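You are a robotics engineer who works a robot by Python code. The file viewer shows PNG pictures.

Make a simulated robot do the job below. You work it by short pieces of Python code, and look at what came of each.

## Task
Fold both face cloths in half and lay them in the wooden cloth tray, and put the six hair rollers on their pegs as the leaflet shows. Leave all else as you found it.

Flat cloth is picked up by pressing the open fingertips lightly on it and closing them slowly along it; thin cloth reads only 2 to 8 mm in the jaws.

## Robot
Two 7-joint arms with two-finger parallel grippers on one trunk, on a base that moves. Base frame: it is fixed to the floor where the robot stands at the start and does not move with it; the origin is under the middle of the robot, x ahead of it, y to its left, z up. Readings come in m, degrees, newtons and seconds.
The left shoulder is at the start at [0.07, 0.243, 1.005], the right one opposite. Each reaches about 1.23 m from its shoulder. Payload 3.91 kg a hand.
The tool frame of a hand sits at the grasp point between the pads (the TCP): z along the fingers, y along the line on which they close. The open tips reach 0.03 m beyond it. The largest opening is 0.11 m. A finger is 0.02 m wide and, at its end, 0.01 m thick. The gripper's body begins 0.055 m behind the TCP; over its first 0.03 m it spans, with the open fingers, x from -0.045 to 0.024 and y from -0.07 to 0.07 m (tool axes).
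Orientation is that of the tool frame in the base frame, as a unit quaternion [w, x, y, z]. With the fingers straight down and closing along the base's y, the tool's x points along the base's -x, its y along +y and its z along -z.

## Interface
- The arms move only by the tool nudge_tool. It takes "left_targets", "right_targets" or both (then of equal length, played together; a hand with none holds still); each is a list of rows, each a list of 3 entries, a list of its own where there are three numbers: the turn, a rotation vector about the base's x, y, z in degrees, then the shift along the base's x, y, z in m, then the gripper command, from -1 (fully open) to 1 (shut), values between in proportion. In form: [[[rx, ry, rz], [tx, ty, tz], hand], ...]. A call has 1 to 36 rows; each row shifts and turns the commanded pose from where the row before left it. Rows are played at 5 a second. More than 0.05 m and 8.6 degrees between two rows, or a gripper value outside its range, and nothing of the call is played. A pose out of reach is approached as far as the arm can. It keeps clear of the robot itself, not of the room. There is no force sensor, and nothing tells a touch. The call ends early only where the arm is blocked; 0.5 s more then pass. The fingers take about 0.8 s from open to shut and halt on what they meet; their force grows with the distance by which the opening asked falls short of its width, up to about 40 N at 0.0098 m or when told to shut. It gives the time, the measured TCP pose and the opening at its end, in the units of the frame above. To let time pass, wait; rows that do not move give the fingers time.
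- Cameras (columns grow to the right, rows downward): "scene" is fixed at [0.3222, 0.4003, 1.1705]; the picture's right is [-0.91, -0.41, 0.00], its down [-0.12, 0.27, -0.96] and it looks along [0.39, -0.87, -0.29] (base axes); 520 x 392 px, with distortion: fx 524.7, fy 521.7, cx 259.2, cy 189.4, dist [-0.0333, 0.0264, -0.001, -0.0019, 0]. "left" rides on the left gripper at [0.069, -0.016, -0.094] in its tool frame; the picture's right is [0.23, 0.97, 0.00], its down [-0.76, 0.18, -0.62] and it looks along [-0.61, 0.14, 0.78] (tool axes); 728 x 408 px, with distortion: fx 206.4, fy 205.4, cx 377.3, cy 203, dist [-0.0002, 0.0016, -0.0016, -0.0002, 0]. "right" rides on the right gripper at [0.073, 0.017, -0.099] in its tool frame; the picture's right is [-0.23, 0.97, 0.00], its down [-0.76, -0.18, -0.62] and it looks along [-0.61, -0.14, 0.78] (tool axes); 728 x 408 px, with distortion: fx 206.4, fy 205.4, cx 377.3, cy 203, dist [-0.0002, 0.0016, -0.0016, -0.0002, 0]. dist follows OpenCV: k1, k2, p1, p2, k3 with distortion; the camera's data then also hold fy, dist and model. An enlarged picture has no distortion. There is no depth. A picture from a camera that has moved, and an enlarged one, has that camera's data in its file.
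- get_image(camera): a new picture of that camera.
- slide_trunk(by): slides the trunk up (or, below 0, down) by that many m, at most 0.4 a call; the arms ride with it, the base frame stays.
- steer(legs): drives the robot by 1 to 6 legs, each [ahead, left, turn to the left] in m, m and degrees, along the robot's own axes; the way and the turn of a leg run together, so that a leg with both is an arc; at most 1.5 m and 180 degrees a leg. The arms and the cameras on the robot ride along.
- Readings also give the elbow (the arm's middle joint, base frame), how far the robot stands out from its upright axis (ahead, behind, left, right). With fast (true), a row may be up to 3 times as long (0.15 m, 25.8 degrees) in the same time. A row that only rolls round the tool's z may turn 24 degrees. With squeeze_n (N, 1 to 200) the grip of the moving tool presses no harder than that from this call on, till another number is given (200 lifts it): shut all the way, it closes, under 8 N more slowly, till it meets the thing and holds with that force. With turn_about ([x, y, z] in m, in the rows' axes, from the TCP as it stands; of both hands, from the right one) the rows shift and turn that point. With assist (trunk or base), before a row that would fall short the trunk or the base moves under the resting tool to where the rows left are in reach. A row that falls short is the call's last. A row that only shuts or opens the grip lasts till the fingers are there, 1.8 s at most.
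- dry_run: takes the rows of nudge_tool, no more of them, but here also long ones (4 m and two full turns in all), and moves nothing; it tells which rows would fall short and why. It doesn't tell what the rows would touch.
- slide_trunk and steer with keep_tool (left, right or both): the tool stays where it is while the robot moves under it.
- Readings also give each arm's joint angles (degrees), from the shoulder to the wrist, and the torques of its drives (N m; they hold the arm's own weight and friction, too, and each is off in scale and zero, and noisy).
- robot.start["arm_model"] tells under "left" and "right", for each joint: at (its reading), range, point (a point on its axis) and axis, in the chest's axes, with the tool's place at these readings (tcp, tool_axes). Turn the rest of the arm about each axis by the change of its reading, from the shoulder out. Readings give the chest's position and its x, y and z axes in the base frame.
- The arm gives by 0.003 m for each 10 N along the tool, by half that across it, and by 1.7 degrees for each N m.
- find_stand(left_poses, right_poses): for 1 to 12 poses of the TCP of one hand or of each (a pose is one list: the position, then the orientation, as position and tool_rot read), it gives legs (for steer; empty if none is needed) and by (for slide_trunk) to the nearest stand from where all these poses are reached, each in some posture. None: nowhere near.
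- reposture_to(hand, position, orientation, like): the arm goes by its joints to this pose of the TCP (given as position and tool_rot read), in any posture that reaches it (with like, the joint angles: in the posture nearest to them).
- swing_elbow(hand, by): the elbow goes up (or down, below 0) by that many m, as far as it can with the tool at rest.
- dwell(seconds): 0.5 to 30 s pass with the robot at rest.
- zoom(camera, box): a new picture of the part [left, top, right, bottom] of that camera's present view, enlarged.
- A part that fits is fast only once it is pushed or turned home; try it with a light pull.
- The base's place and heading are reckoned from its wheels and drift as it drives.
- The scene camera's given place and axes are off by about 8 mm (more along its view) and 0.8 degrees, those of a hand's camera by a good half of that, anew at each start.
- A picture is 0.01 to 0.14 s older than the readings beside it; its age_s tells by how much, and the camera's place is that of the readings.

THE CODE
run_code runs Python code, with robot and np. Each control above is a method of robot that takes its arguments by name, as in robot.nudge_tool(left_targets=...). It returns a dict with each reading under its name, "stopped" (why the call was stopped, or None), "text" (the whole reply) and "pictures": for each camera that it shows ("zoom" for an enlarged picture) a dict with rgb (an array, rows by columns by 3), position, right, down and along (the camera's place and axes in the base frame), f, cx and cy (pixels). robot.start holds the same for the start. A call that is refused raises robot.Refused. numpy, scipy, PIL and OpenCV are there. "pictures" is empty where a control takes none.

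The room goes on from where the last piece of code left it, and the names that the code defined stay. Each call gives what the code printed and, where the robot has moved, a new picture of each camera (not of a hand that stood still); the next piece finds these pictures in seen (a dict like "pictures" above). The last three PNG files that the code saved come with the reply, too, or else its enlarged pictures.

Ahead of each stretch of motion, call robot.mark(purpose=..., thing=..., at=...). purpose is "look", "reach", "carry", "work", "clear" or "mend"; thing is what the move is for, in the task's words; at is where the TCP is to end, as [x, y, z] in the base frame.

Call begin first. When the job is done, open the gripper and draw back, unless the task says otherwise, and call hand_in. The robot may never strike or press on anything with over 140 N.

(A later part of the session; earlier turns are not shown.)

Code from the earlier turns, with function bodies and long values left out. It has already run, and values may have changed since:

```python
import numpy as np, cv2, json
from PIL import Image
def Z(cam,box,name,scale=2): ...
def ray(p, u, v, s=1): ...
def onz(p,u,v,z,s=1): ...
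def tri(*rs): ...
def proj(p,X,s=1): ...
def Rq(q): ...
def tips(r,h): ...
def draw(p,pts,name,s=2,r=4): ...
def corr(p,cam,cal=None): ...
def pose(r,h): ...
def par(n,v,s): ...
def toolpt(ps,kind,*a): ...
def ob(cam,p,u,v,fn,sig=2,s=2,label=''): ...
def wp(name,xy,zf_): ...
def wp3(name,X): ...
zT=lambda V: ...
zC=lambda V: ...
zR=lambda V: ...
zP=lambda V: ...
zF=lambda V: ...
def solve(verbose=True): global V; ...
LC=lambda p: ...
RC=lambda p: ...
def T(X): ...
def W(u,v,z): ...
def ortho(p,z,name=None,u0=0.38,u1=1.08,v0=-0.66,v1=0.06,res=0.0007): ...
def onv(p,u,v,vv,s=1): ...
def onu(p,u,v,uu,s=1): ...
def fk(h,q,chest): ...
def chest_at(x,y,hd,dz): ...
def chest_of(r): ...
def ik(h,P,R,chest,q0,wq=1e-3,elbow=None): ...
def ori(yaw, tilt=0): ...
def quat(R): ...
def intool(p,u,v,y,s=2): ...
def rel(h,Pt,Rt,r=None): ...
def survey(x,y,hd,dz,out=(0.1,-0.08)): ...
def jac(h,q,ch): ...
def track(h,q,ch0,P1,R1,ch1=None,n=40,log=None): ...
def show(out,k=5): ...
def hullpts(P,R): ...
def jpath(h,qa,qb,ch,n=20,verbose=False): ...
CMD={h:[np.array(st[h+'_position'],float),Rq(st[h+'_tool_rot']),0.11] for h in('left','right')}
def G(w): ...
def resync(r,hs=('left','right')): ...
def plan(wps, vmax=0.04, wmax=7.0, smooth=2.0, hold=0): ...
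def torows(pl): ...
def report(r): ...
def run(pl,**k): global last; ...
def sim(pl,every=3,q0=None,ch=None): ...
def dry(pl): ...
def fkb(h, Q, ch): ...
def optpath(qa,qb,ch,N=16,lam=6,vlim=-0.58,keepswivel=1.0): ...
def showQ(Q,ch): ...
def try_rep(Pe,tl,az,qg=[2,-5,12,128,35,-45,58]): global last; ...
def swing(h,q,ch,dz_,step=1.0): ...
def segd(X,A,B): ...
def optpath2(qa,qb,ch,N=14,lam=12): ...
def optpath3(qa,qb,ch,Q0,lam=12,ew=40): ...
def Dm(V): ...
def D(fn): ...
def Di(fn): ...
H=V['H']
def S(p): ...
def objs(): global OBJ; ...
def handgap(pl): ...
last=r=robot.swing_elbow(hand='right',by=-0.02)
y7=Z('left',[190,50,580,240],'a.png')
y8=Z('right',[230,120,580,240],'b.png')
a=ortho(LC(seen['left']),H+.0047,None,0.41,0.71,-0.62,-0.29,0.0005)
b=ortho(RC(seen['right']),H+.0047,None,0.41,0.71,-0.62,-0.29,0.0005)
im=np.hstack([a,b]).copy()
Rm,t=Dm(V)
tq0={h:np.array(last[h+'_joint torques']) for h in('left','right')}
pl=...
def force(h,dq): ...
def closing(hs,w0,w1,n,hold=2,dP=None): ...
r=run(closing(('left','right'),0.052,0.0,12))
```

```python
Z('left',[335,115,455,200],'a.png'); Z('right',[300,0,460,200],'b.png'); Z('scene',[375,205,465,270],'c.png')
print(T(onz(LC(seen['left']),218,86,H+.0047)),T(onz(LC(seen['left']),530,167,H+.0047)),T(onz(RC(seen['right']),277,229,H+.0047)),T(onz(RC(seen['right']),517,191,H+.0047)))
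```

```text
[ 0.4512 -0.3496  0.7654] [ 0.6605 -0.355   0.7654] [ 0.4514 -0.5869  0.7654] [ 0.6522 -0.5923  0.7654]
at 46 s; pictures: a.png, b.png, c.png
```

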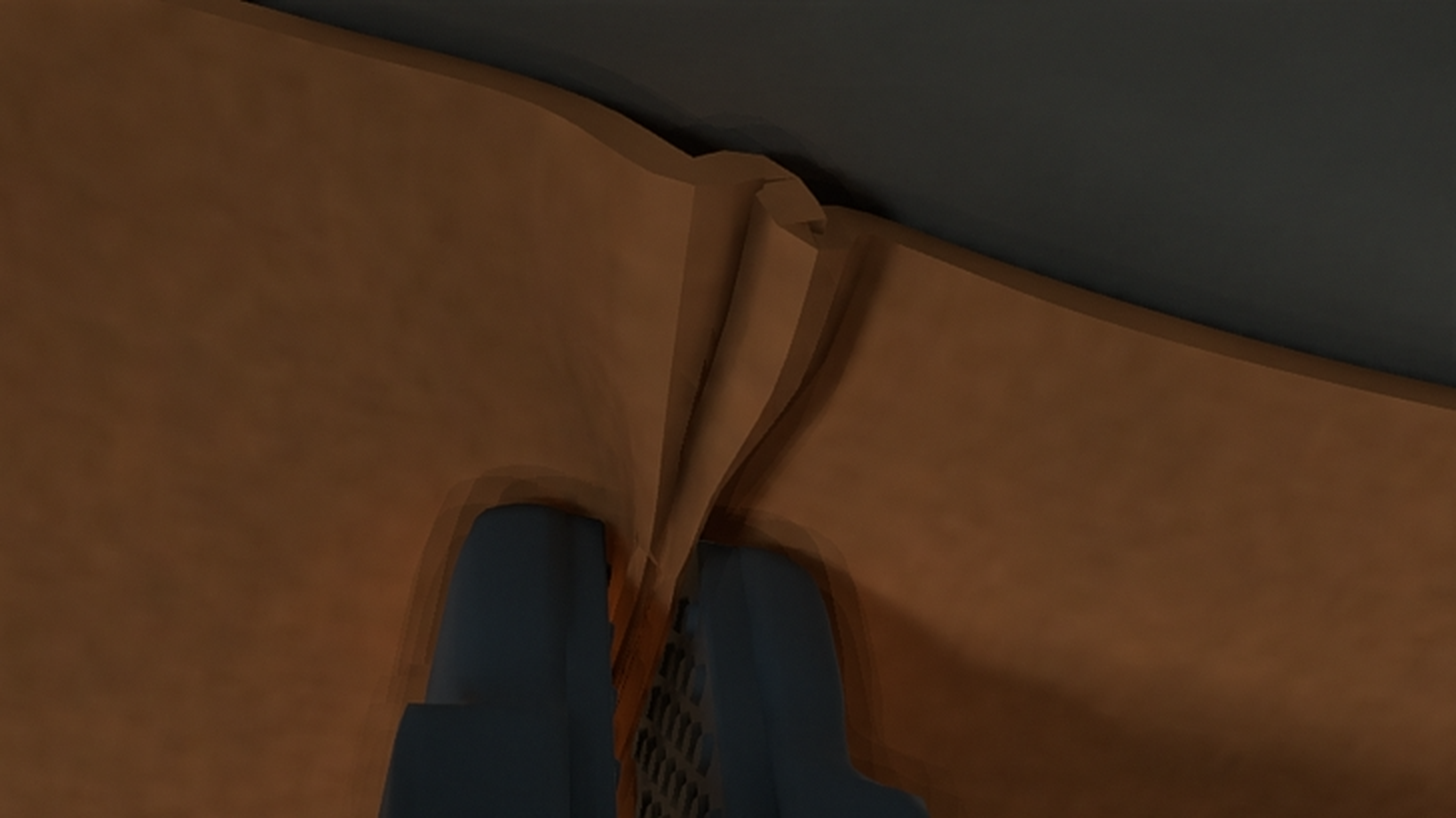

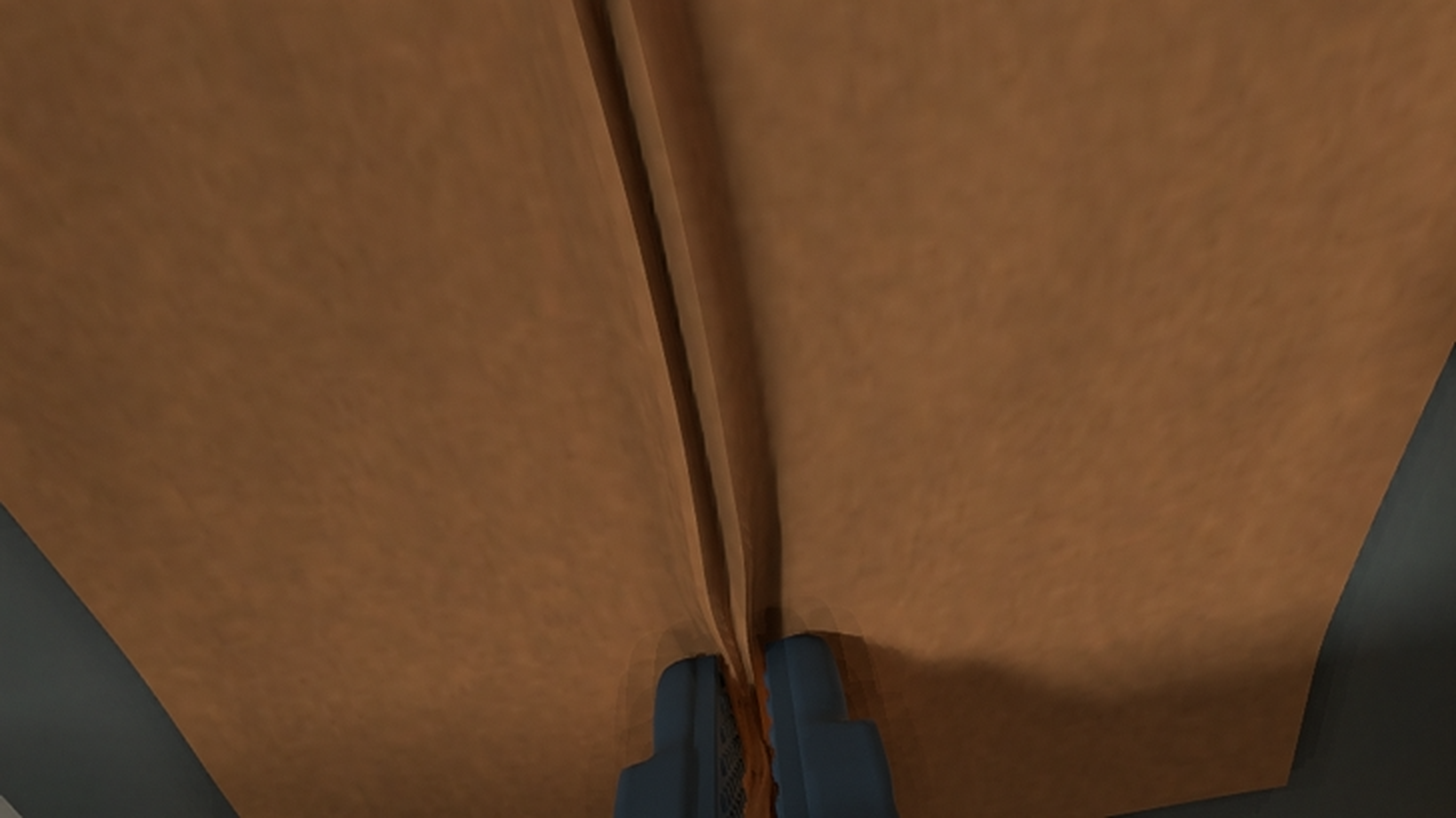

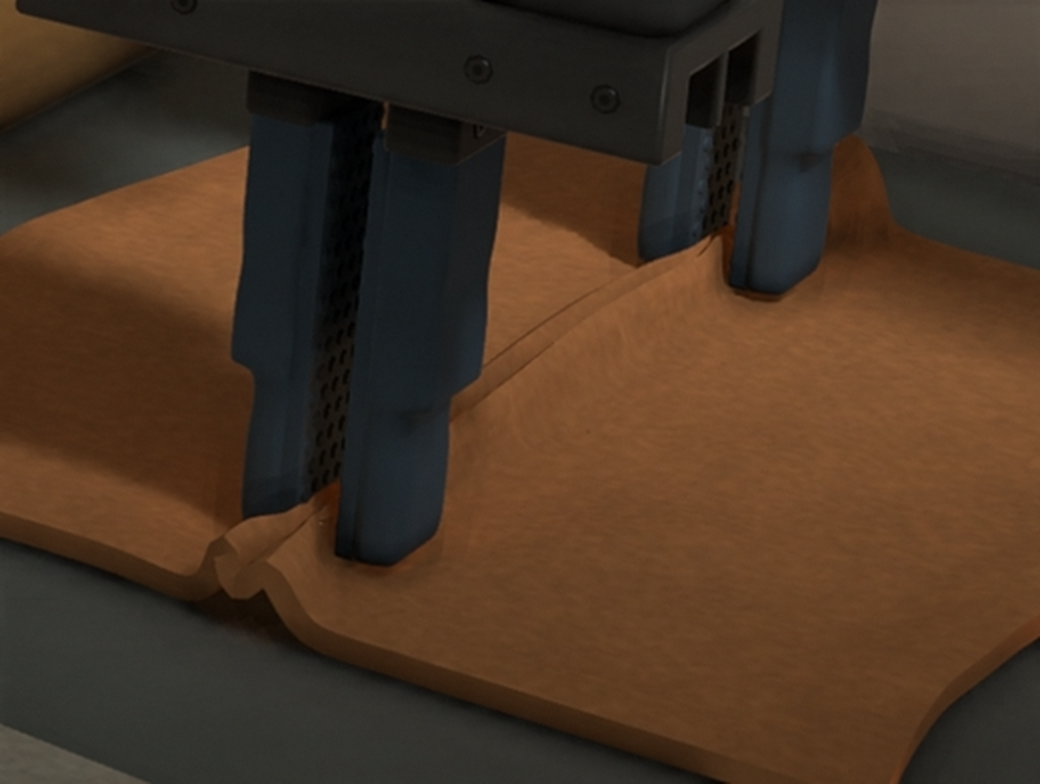

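```python
def tp(u,v,ztip,tilt=0,yaw=90,w=0.0):
    R=ori(yaw,tilt); return (W(u,v,ztip)-0.03*R[:,2],R,w)
def pair(u,vc,ztip,tilt,w=0.0,du=0.0012,half=0.0805,dzl=-0.0015,dzr=0.0015):
    return {'left':tp(u+du,vc+half,ztip+dzl,tilt,w=w),'right':tp(u-du,vc-half,ztip+dzr,tilt,w=w)}
def pairs(L): return {h:[p[h] for p in L] for h in('left','right')}
pl=plan(pairs([pair(.558,-.4712,.80,0),pair(.558,-.4712,.875,4),pair(.585,-.480,.922,10)]),vmax=[0.012,0.018,0.02],wmax=4,smooth=2)
sim(pl,4); dry(pl)
robot.mark(purpose='work',thing='orange face cloth',at=pl['right'][-1][0].tolist())
r=run(pl)
Z('scene',[330,130,510,270],'a.png');
```

```text
left 12 rows
   3 [ 0.559 -0.391  0.828] [ 55.  13. -89.  85.  56. -81.   8.] elbow [0.6  0.1  1.12] err 0.000
   7 [ 0.558 -0.391  0.897] [ 58.  14. -89.  92.  55. -86.  12.] elbow [0.62 0.1  1.15] err 0.000
   11 [ 0.581 -0.399  0.95 ] [ 62.  14. -88.  94.  53. -89.  14.] elbow [0.63 0.09 1.18] err 0.000
right 12 rows
   3 [ 0.557 -0.552  0.831] [  16.   19.  -16.   93.   23. -103.   83.] elbow [ 0.07 -0.48  0.94] err 0.000
   7 [ 0.556 -0.552  0.9  ] [  17.   20.  -14.  100.   25. -107.   84.] elbow [ 0.07 -0.49  0.95] err 0.000
   11 [ 0.579 -0.56   0.953] [  19.   20.  -12.  102.   26. -106.   84.] elbow [ 0.09 -0.49  0.95] err 0.000
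dry: every row is in reach
t 48.7 stopped None
  left at [ 0.5789 -0.3982  0.9507] err mm [-2.   1.3  0.7] deg [-0.2  0.4 -0. ] open 0.0053 q [ 63.  14. -89.  96.  53. -89.  15.] elbow [0.63 0.1  1.19]
  right at [ 0.5777 -0.5612  0.9526] err mm [-0.9 -0.7 -0.4] deg [ 0.   0.3 -0.1] open 0.0065 q [  18.   20.  -12.  104.   26. -107.   84.] elbow [ 0.08 -0.49  0.95]
at 49 s; pictures: scene, right, left, a.png
```

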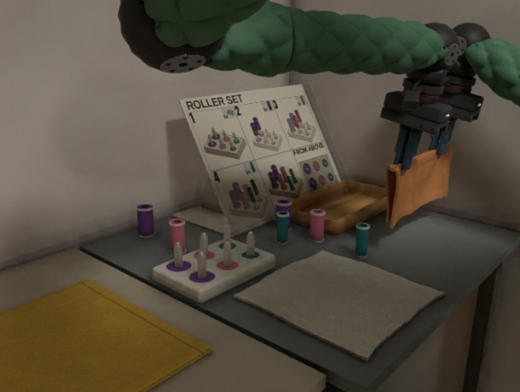

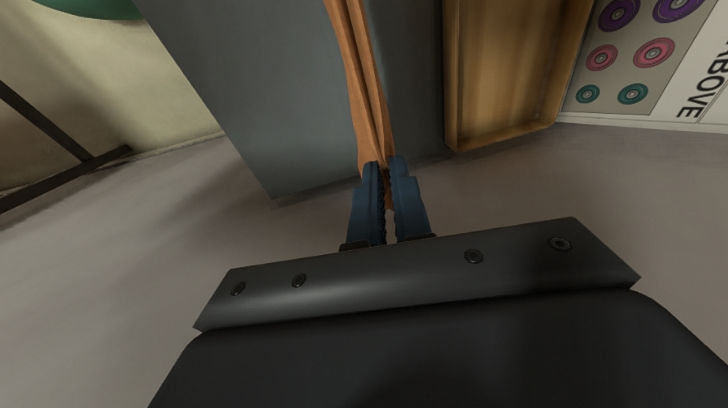

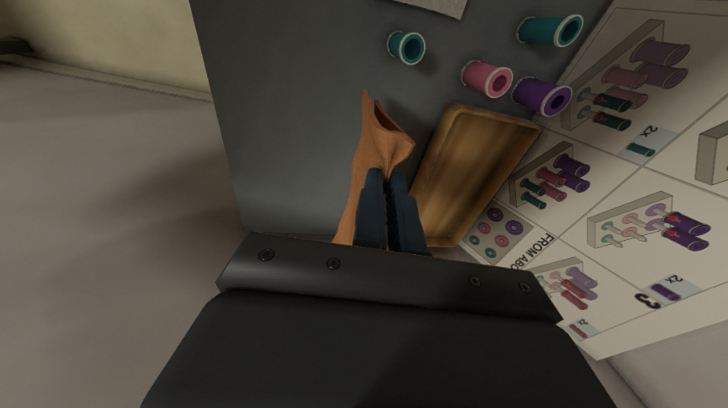

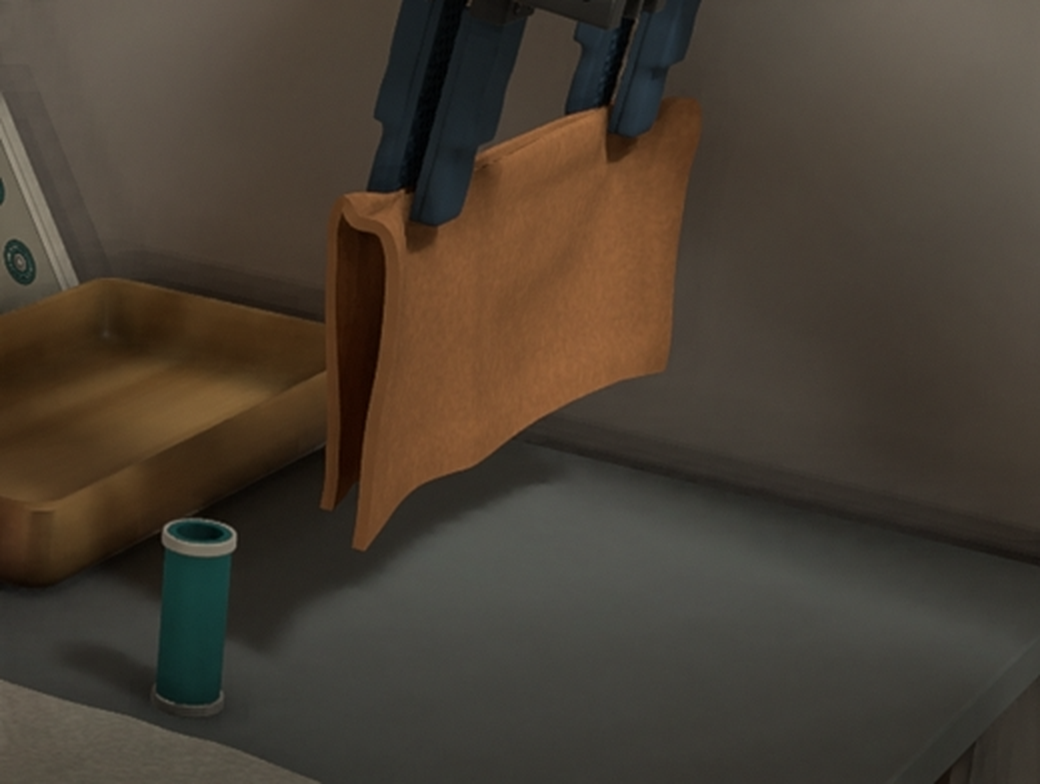

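```python
h1=Z('scene',[330,130,510,270],'a.png'); h2=Z('left',[330,75,450,185],'b.png')
for uv in ((360,549),(327,508)): print([T(onv(S(h1),*uv,vv,2)) for vv in(-0.355,-0.365)])
print('right end',T(onv(S(h1),665,372,-0.598,2)),'mid',T(onv(S(h1),470,467,-0.45,2)))
print(tri(ray(S(h1),360,549,2),ray(LC(seen['left']),365,90)))
print(T(tri(ray(S(h1),360,549,2),ray(LC(seen['left']),365,90))[0]),T(tri(ray(S(h1),327,508,2),ray(LC(seen['left']),378,100))[0]))
for h in ('left','right'): P,R,_=pose(last,h); print(T(P+0.03*R[:,2]))
```

```text
[array([ 0.5712, -0.355 ,  0.8161]), array([ 0.5758, -0.365 ,  0.8118])]
[array([ 0.5843, -0.355 ,  0.8274]), array([ 0.5891, -0.365 ,  0.8233])]
right end [ 0.5636 -0.598   0.8198] mid [ 0.5763 -0.45    0.8178]
(array([ 0.4397, -0.5177,  0.8133]), [0.0007209811807934702, 0.0007209811807934767])
[ 0.575  -0.3615  0.8133] [ 0.5894 -0.3659  0.8229]
[ 0.584  -0.3984  0.9211]
[ 0.5827 -0.5612  0.923 ]
at 50 s; pictures: a.png, b.png
```

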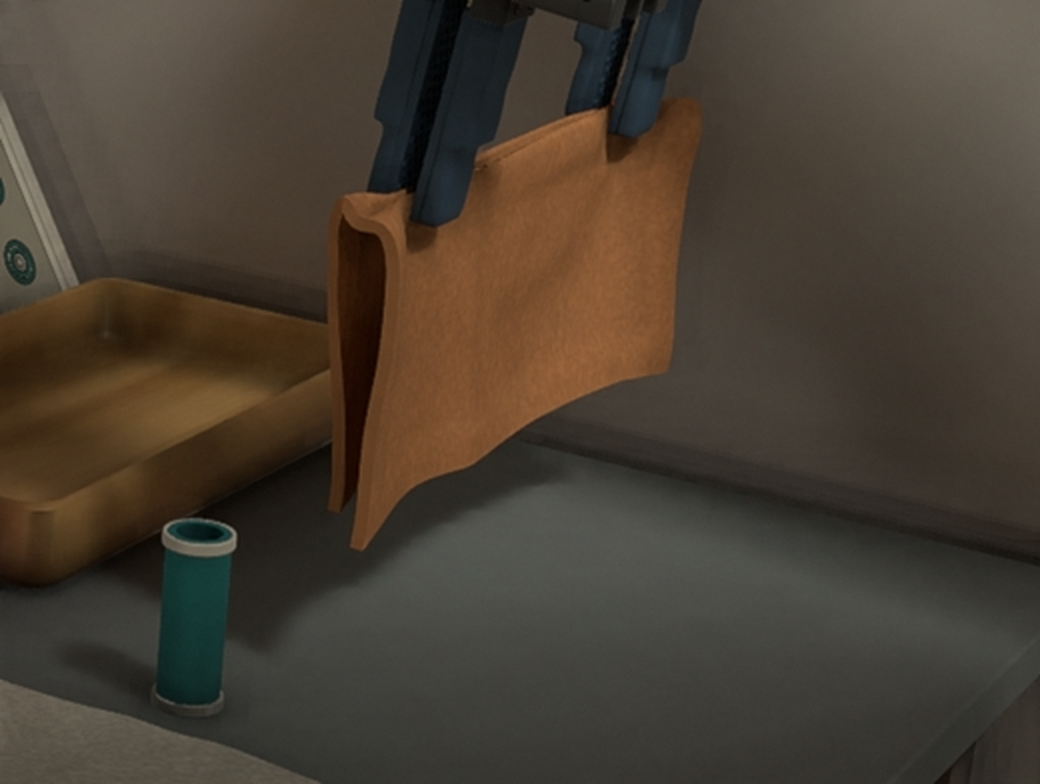

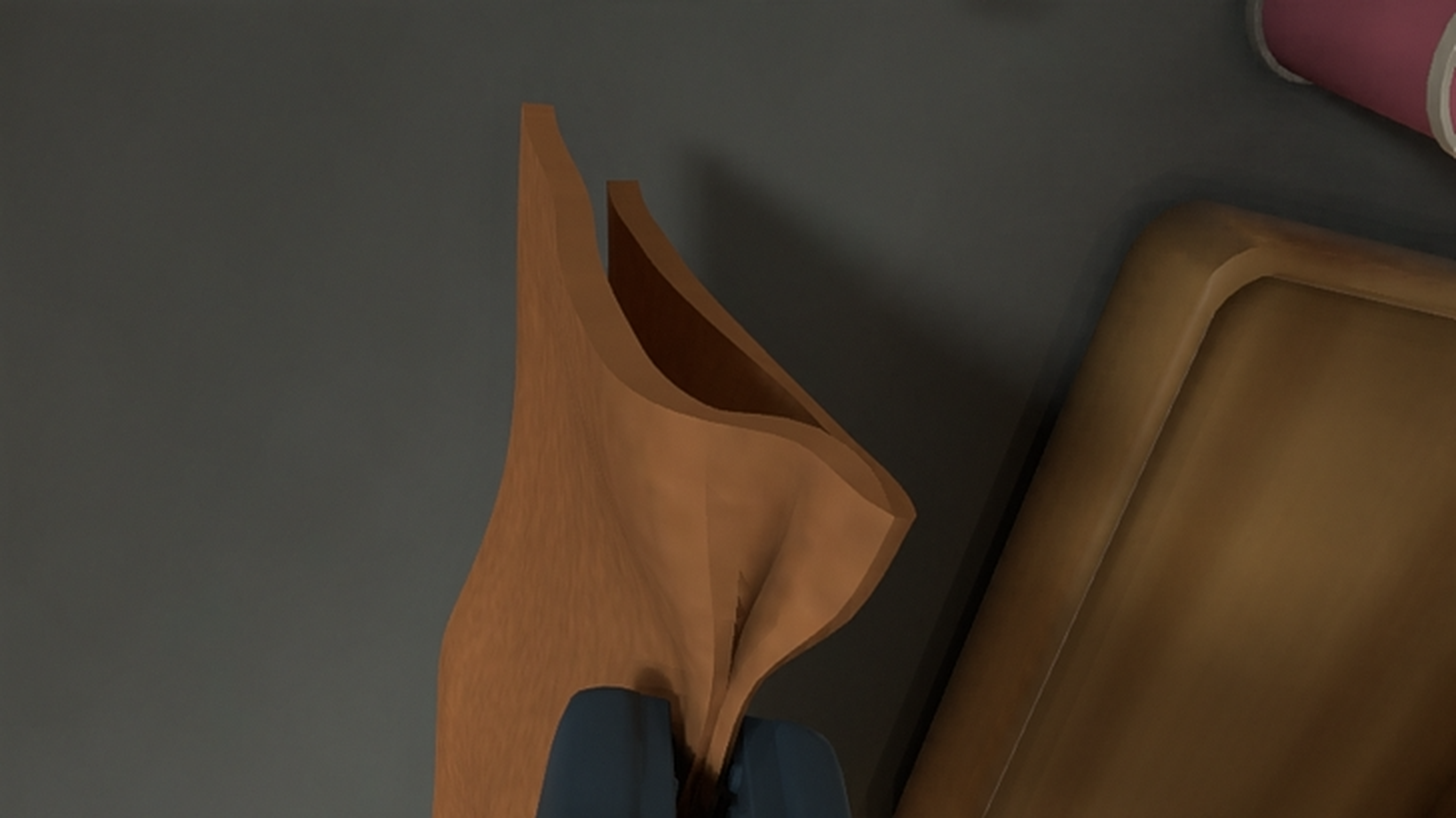

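```python
def pair(u,vc,ztip,tilt,w=0.0,du=0.0012,half=0.0805,dzl=-0.0005,dzr=0.0005):
    return {'left':tp(u+du+0.001,vc+half,ztip+dzl,tilt,w=w),'right':tp(u-du+0.001,vc-half,ztip+dzr,tilt,w=w)}
pl=plan(pairs([pair(.68,-.4995,.925,12),pair(.815,-.4995,.922,14),pair(.828,-.4995,.905,15),pair(.830,-.4995,.882,15)]),vmax=[0.028,0.028,0.014,0.01],wmax=4,smooth=3)
sim(pl,4); d=robot.dry_run(**torows(pl)); print(d['text'])
if d['text'].startswith('every'):
    robot.mark(purpose='carry',thing='orange face cloth',at=pl['right'][-1][0].tolist())
    r=run(pl)
    h1=Z('scene',[270,130,410,240],'a.png')
```

```text
left 16 rows
   3 [ 0.645 -0.412  0.953] [ 64.  13. -88.  87.  54. -87.   9.] elbow [0.64 0.08 1.2 ] err 0.000
   7 [ 0.748 -0.419  0.952] [ 67.  12. -87.  76.  55. -82.  -1.] elbow [0.65 0.07 1.22] err 0.000
   11 [ 0.82  -0.419  0.934] [ 67.  10. -87.  65.  55. -77.  -8.] elbow [0.64 0.05 1.22] err 0.000
   15 [ 0.824 -0.419  0.91 ] [ 66.  10. -88.  63.  54. -75.  -9.] elbow [0.64 0.05 1.21] err 0.000
right 16 rows
   3 [ 0.642 -0.573  0.954] [  25.   18.  -13.   94.   25. -102.   83.] elbow [ 0.14 -0.49  0.97] err 0.000
   7 [ 0.746 -0.58   0.953] [ 34.  13. -16.  79.  23. -96.  81.] elbow [ 0.23 -0.49  1.01] err 0.000
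   11 [ 0.817 -0.58   0.935] [ 40.  10. -17.  66.  22. -88.  79.] elbow [ 0.29 -0.47  1.04] err 0.000
   15 [ 0.822 -0.58   0.911] [ 40.   9. -18.  63.  21. -85.  79.] elbow [ 0.29 -0.47  1.04] err 0.000
every row is in reach
t 54.0 stopped None
  left at [ 0.8252 -0.4177  0.9128] err mm [0.8 1.3 2.3] deg [-0.2  0.3 -0.1] open 0.0052 q [ 66.  11. -87.  66.  54. -76.  -8.] elbow [0.64 0.06 1.21]
  right at [ 0.8192 -0.578   0.912 ] err mm [-2.8  2.   0.5] deg [-0.1 -0.1  0.1] open 0.0064 q [ 39.  10. -17.  66.  21. -87.  79.] elbow [ 0.27 -0.46  1.04]
at 54 s; pictures: scene, right, left, a.png
```

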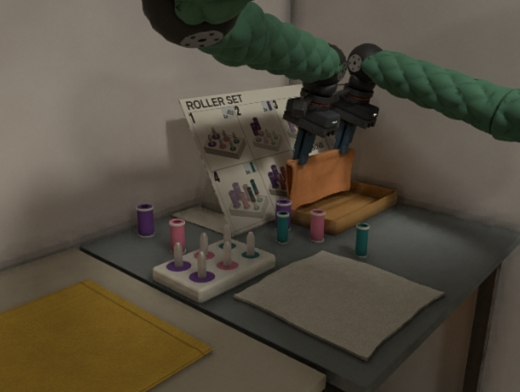

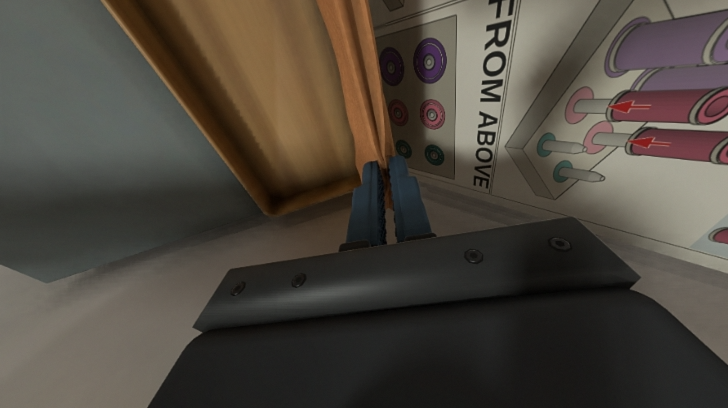

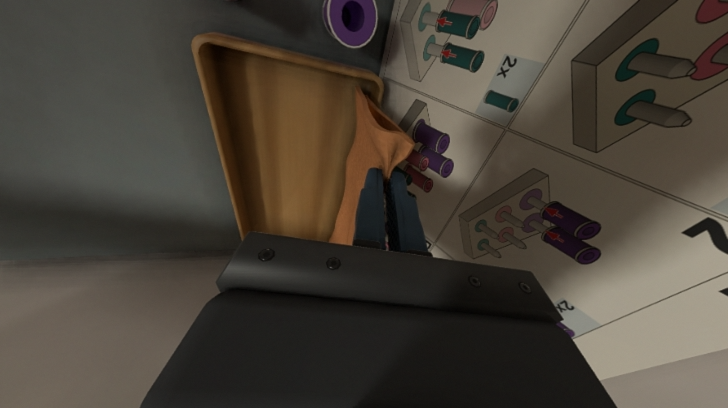

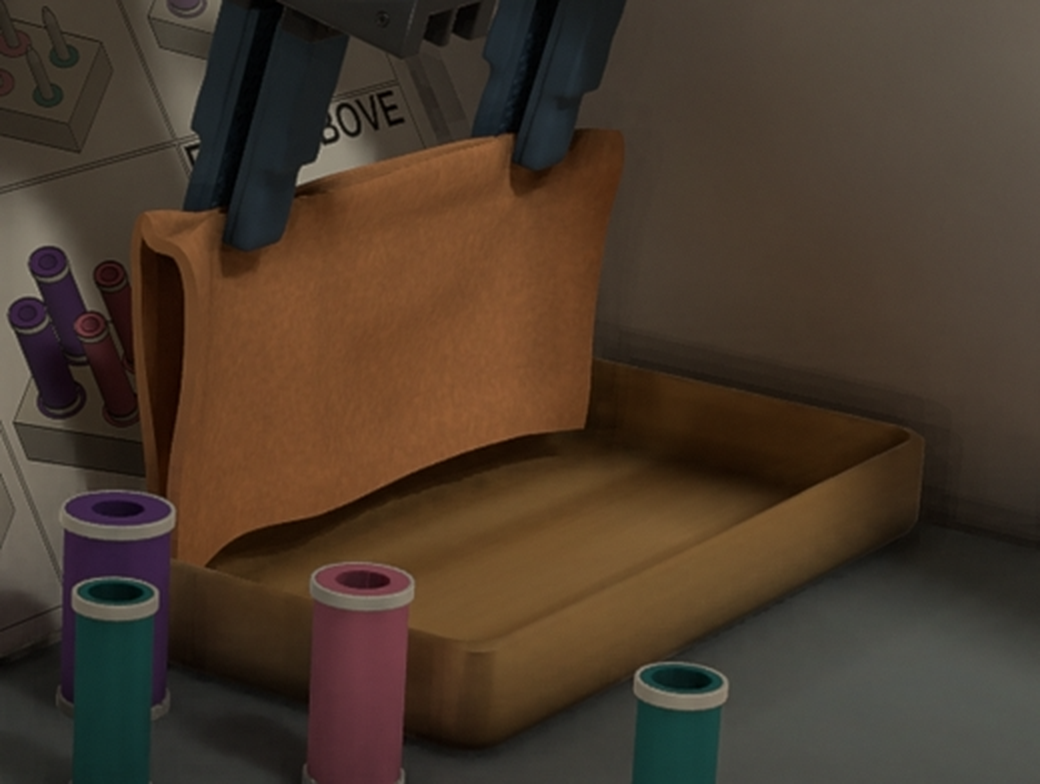

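```python
def pair(u,vc,ztip,tilt,w=0.0,du=0.0008,half=0.0805,dzl=-0.0015,dzr=0.0):
    return {'left':tp(u+du,vc+half,ztip+dzl,tilt,w=w),'right':tp(u-du+0.002,vc-half,ztip+dzr,tilt,w=w)}
pl=plan(pairs([pair(.827,-.5,.872,15),pair(.803,-.5,.862,16),pair(.785,-.5,.846,17)]),vmax=[0.007,0.010,0.010],wmax=4,smooth=1.5)
robot.mark(purpose='carry',thing='orange face cloth',at=pl['right'][-1][0].tolist())
r=run(pl)
h1=Z('scene',[270,140,410,245],'a.png')
```

```text
t 56.8 stopped None
  left at [ 0.7759 -0.419   0.8755] err mm [-1.1  0.5  2.3] deg [-0.   0.5 -0.3] open 0.0052 q [ 64.  11. -90.  70.  50. -76.  -2.] elbow [0.63 0.07 1.19]
  right at [ 0.7765 -0.5806  0.8733] err mm [-0.9 -0.1 -1.4] deg [-0.2  0.3  0.1] open 0.0064 q [ 33.  11. -16.  72.  22. -85.  78.] elbow [ 0.23 -0.47  1.  ]
at 57 s; pictures: scene, right, left, a.png
```

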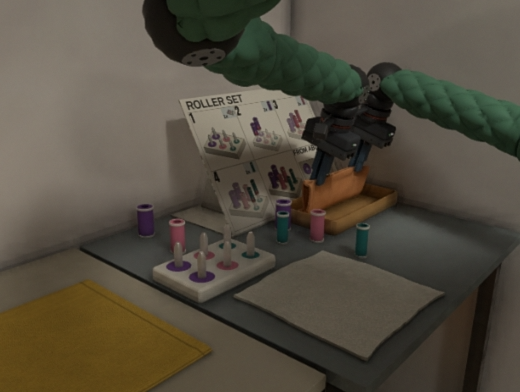

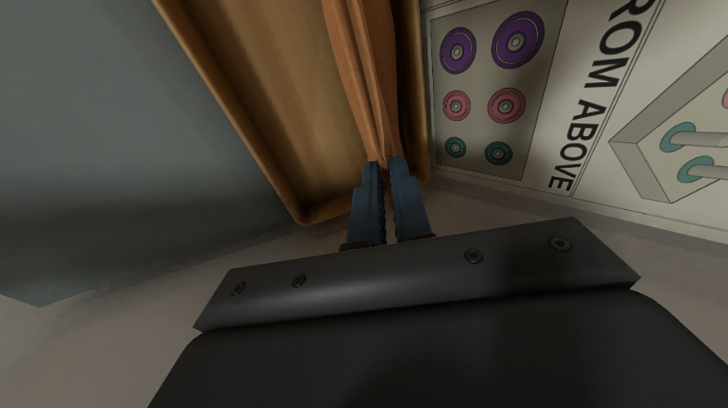

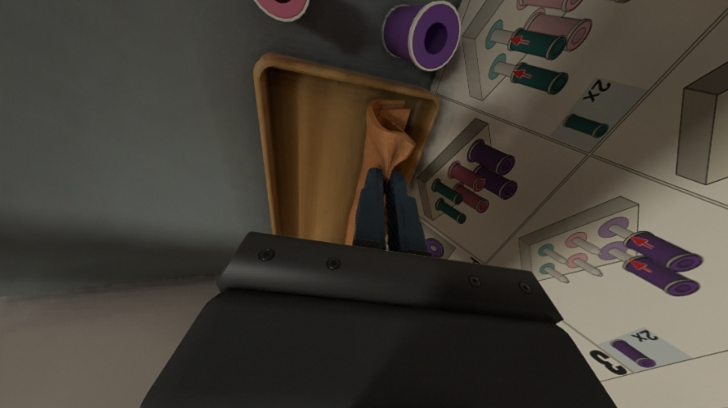

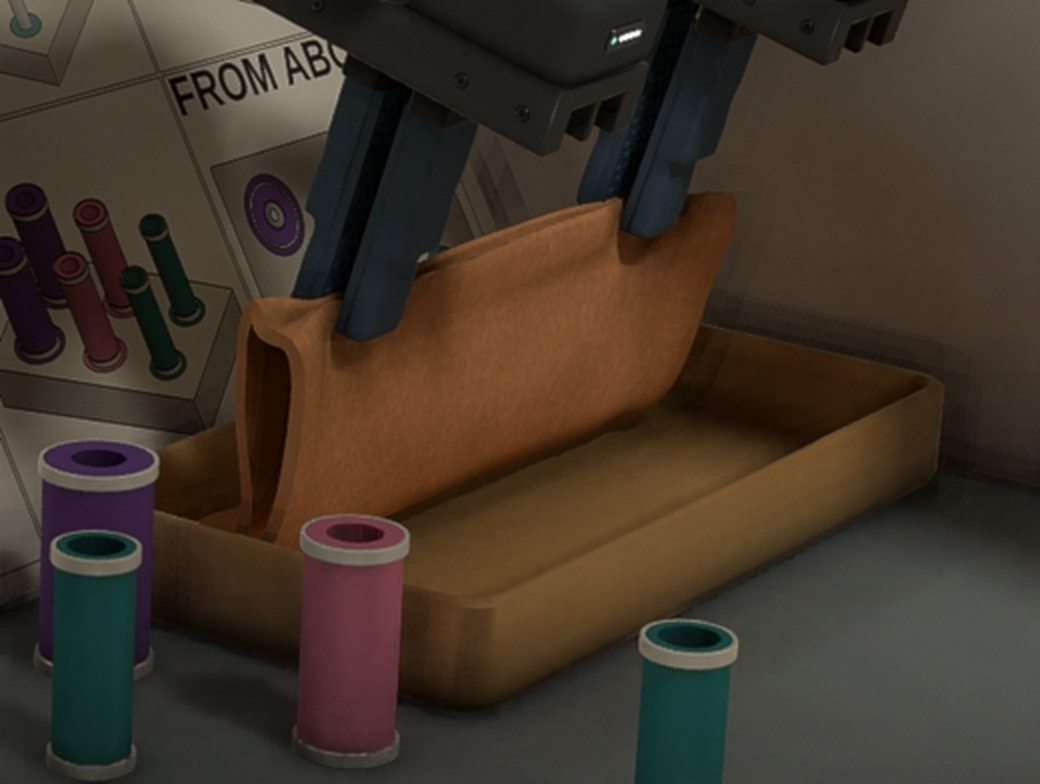

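```python
h2=Z('left',[340,75,450,175],'a.png')
ortho(LC(seen['left']),H+0.0095,'b.png',0.68,0.88,-0.52,-0.34,0.0003)
ortho(RC(seen['right']),H+0.012,'c.png',0.68,0.88,-0.68,-0.46,0.0003);
```

```text
at 57 s; pictures: a.png, b.png, c.png
```

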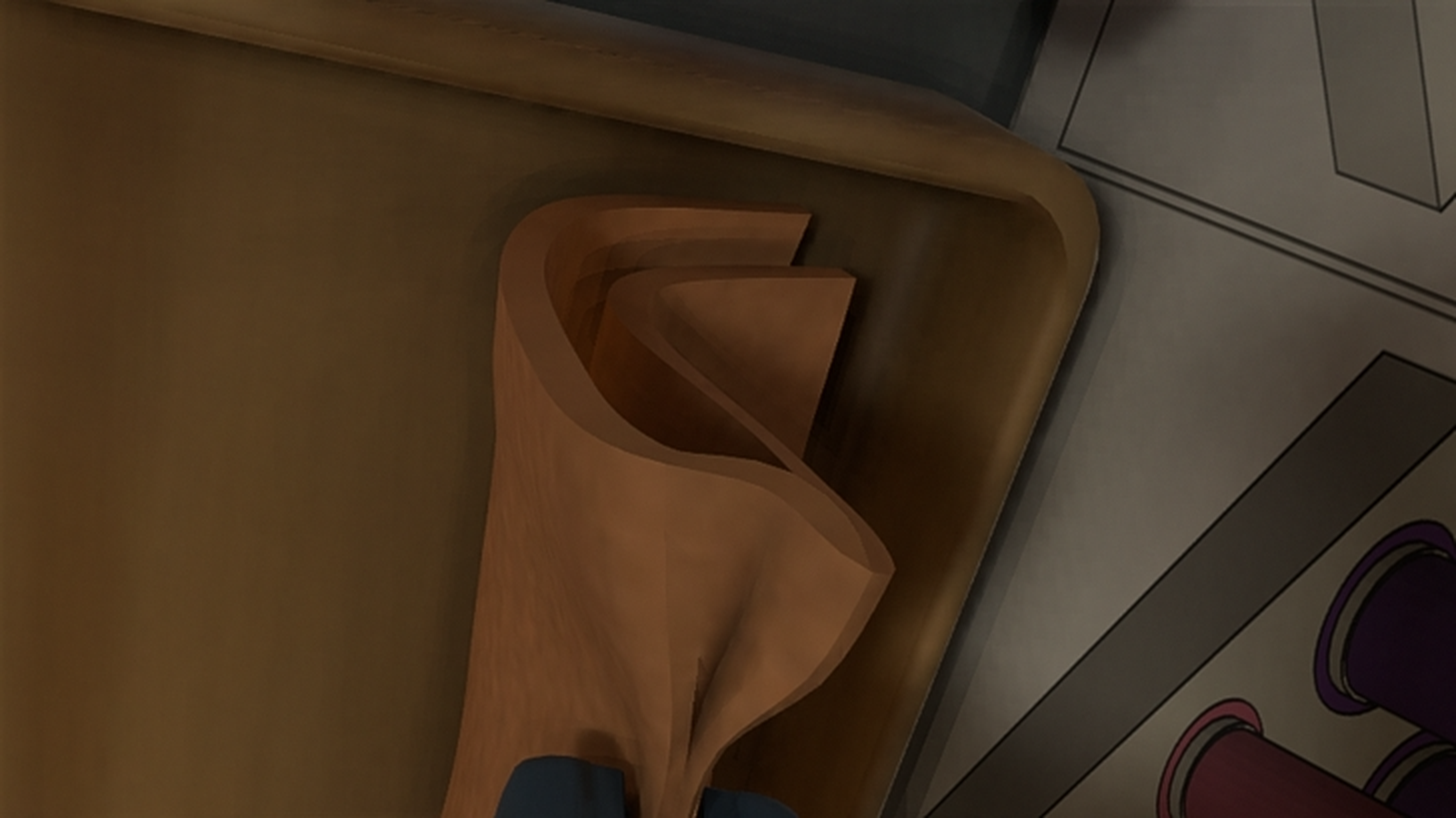

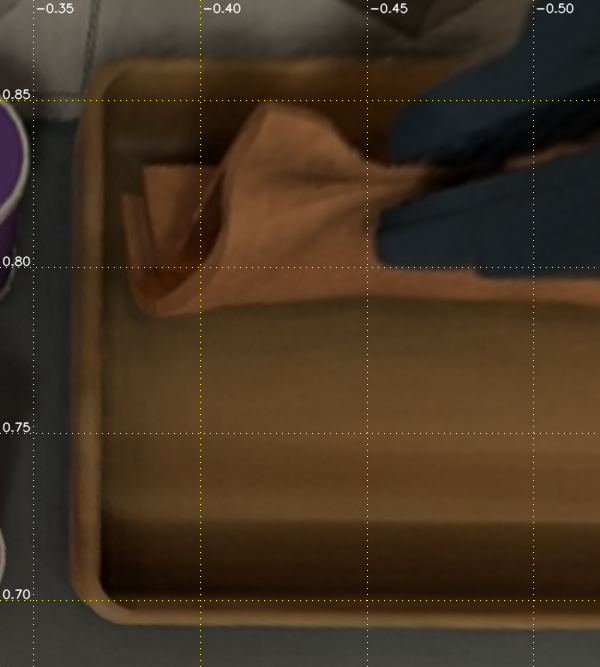

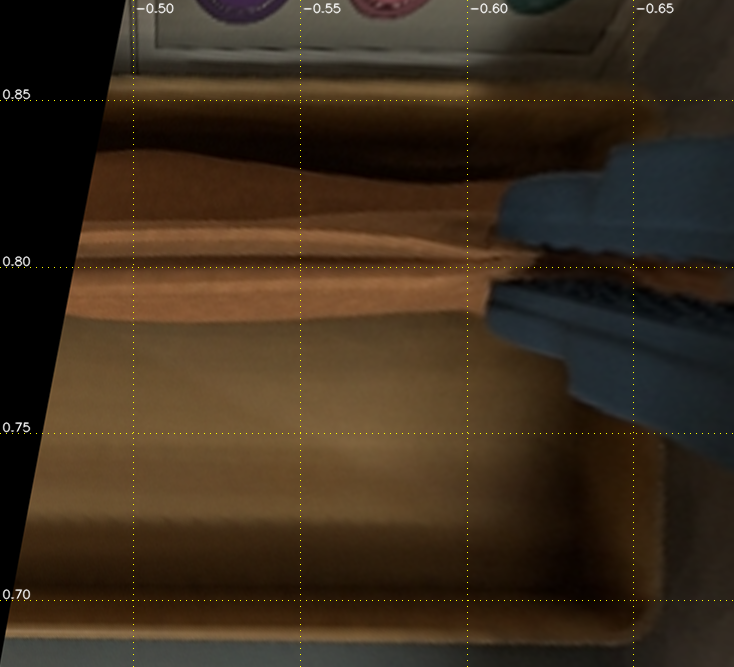

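```python
pl=plan(pairs([pair(.757,-.5,.817,17),pair(.730,-.5,.785,17)]),vmax=[0.012,0.009],wmax=4,smooth=1.5)
robot.mark(purpose='carry',thing='orange face cloth',at=pl['right'][-1][0].tolist())
r=run(pl)
h1=Z('scene',[280,160,400,250],'a.png')
```

```text
t 59.4 stopped None
  left at [ 0.7204 -0.4178  0.8126] err mm [-1.6  1.7  0.4] deg [-0.1  0.  -0.3] open 0.0052 q [ 60.  10. -92.  71.  46. -74.   3.] elbow [0.61 0.06 1.16]
  right at [ 0.7202 -0.58    0.8127] err mm [-2.2  0.5 -1. ] deg [-0.   0.3  0.2] open 0.0064 q [ 26.  13. -16.  75.  22. -81.  78.] elbow [ 0.17 -0.46  0.97]
at 59 s; pictures: scene, right, left, a.png
```

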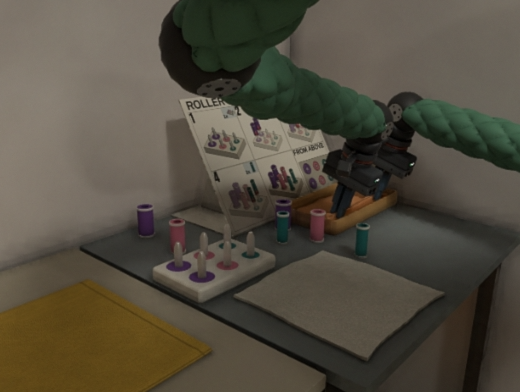

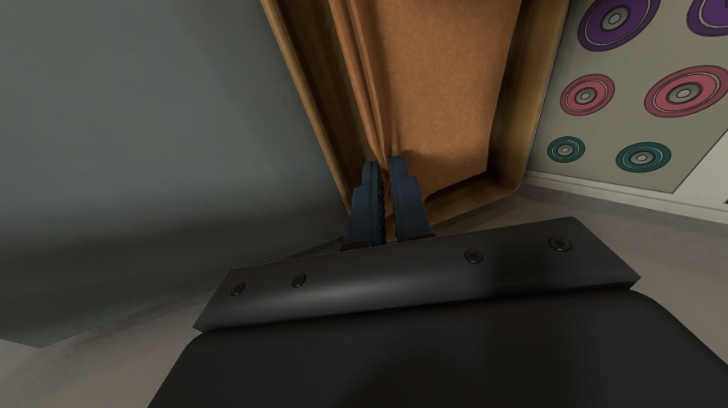

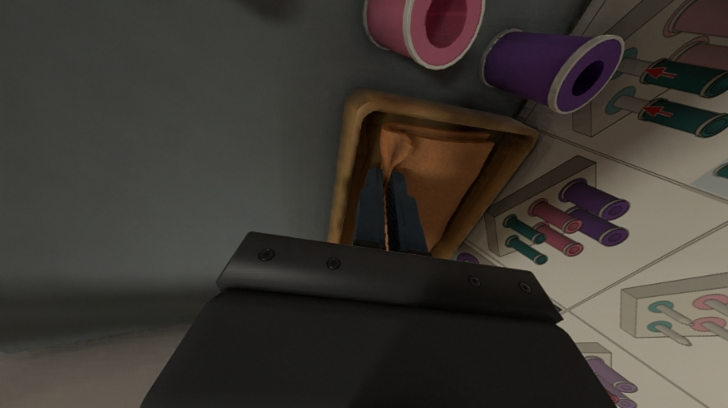

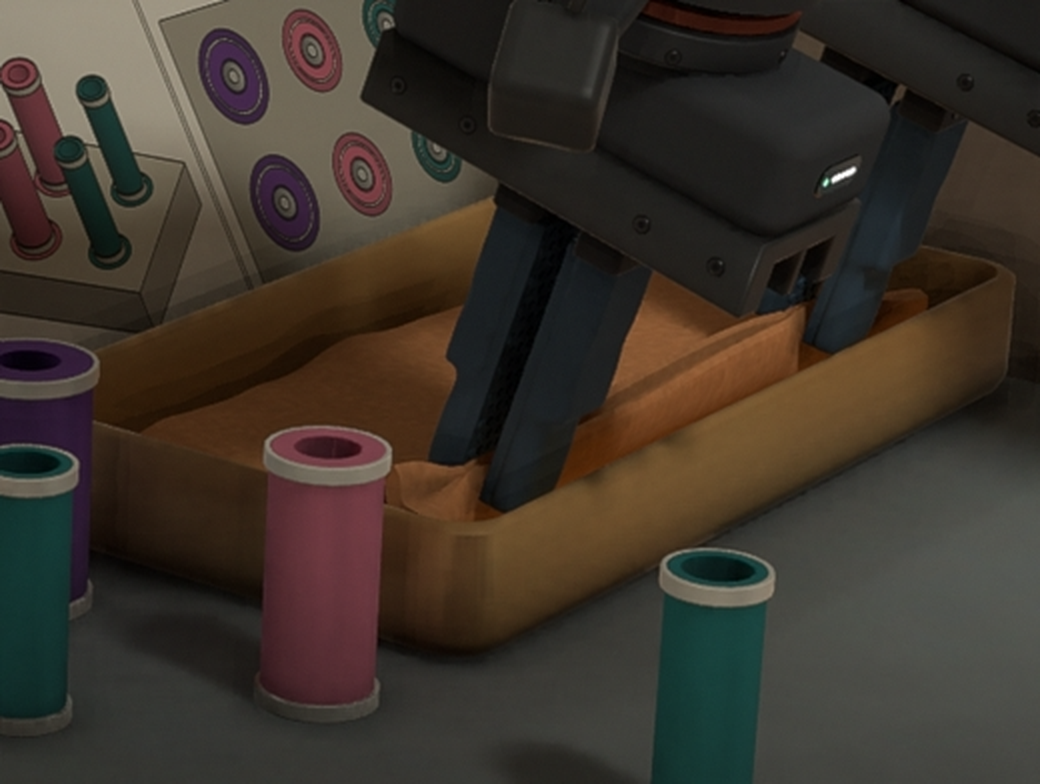

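```python
robot.mark(purpose='clear',thing='orange face cloth',at=pair(.70,-.5,.86,15)['right'][0].tolist())
rows=[pair(.7275,-.5,.7835,17),pair(.725,-.5,.782,17),pair(.7275,-.5,.7825,17,w=0.012),pair(.730,-.5,.783,17,w=0.018),pair(.730,-.5,.783,17,w=0.018),pair(.730,-.5,.784,17,w=0.018),
      pair(.728,-.5,.790,17,w=0.018),pair(.723,-.5,.799,17,w=0.018),pair(.717,-.499,.812,17,w=0.018),pair(.711,-.497,.830,16,w=0.02),pair(.705,-.494,.848,15,w=0.025),pair(.70,-.49,.86,15,w=0.03)]
r=run(pairs(rows))
h1=Z('scene',[280,160,400,250],'a.png')
```

```text
t 62.3 stopped None
  left at [ 0.6935 -0.4089  0.8873] err mm [ 0.4  0.6 -0.2] deg [ 0.   0.  -0.3] open 0.03 q [ 63.  13. -90.  81.  49. -81.   6.] elbow [0.63 0.09 1.18]
  right at [ 0.6935 -0.572   0.8881] err mm [ 0.1 -1.5 -0.9] deg [ 0.  -0.1  0.1] open 0.0306 q [ 26.  15. -15.  86.  23. -91.  81.] elbow [ 0.15 -0.47  0.97]
at 62 s; pictures: scene, right, left, a.png
```

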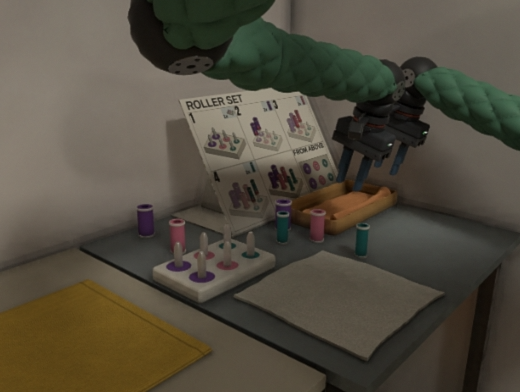

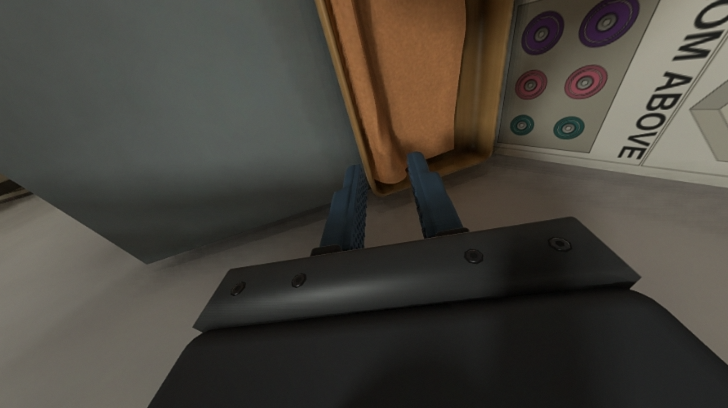

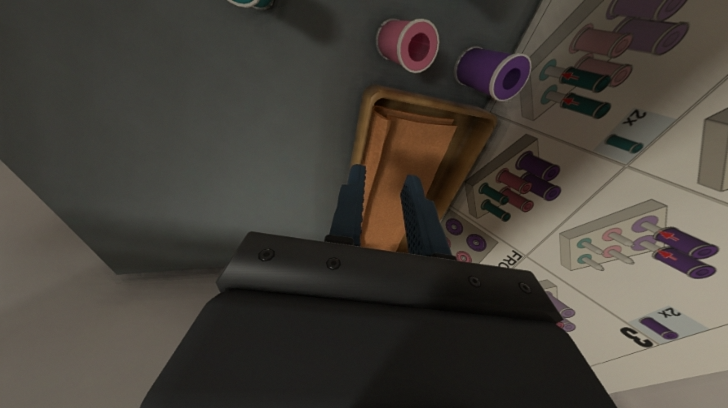

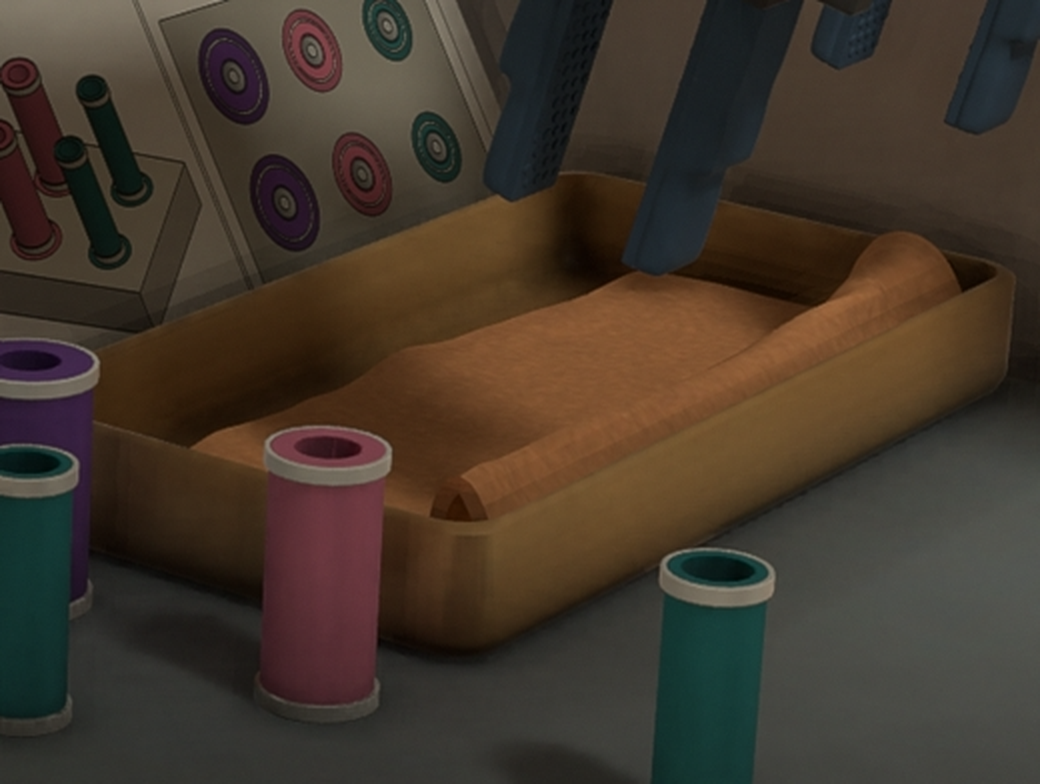

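```python
h2=Z('left',[350,75,510,185],'a.png'); h3=Z('right',[330,60,510,205],'b.png')
a=ortho(LC(seen['left']),H+.014,None,0.68,0.87,-0.52,-0.34,0.0003); 
ortho(S(h1),H+0.014,'c.png',0.68,0.87,-0.66,-0.34,0.00025);
print('left corners',T(onz(LC(seen['left']),457,125,H+.014)),'right',T(onz(RC(seen['right']),454,149,H+.014)))
```

```text
left corners [ 0.8123 -0.3837  0.7747] right [ 0.8069 -0.6243  0.7747]
at 62 s; pictures: a.png, b.png, c.png
```

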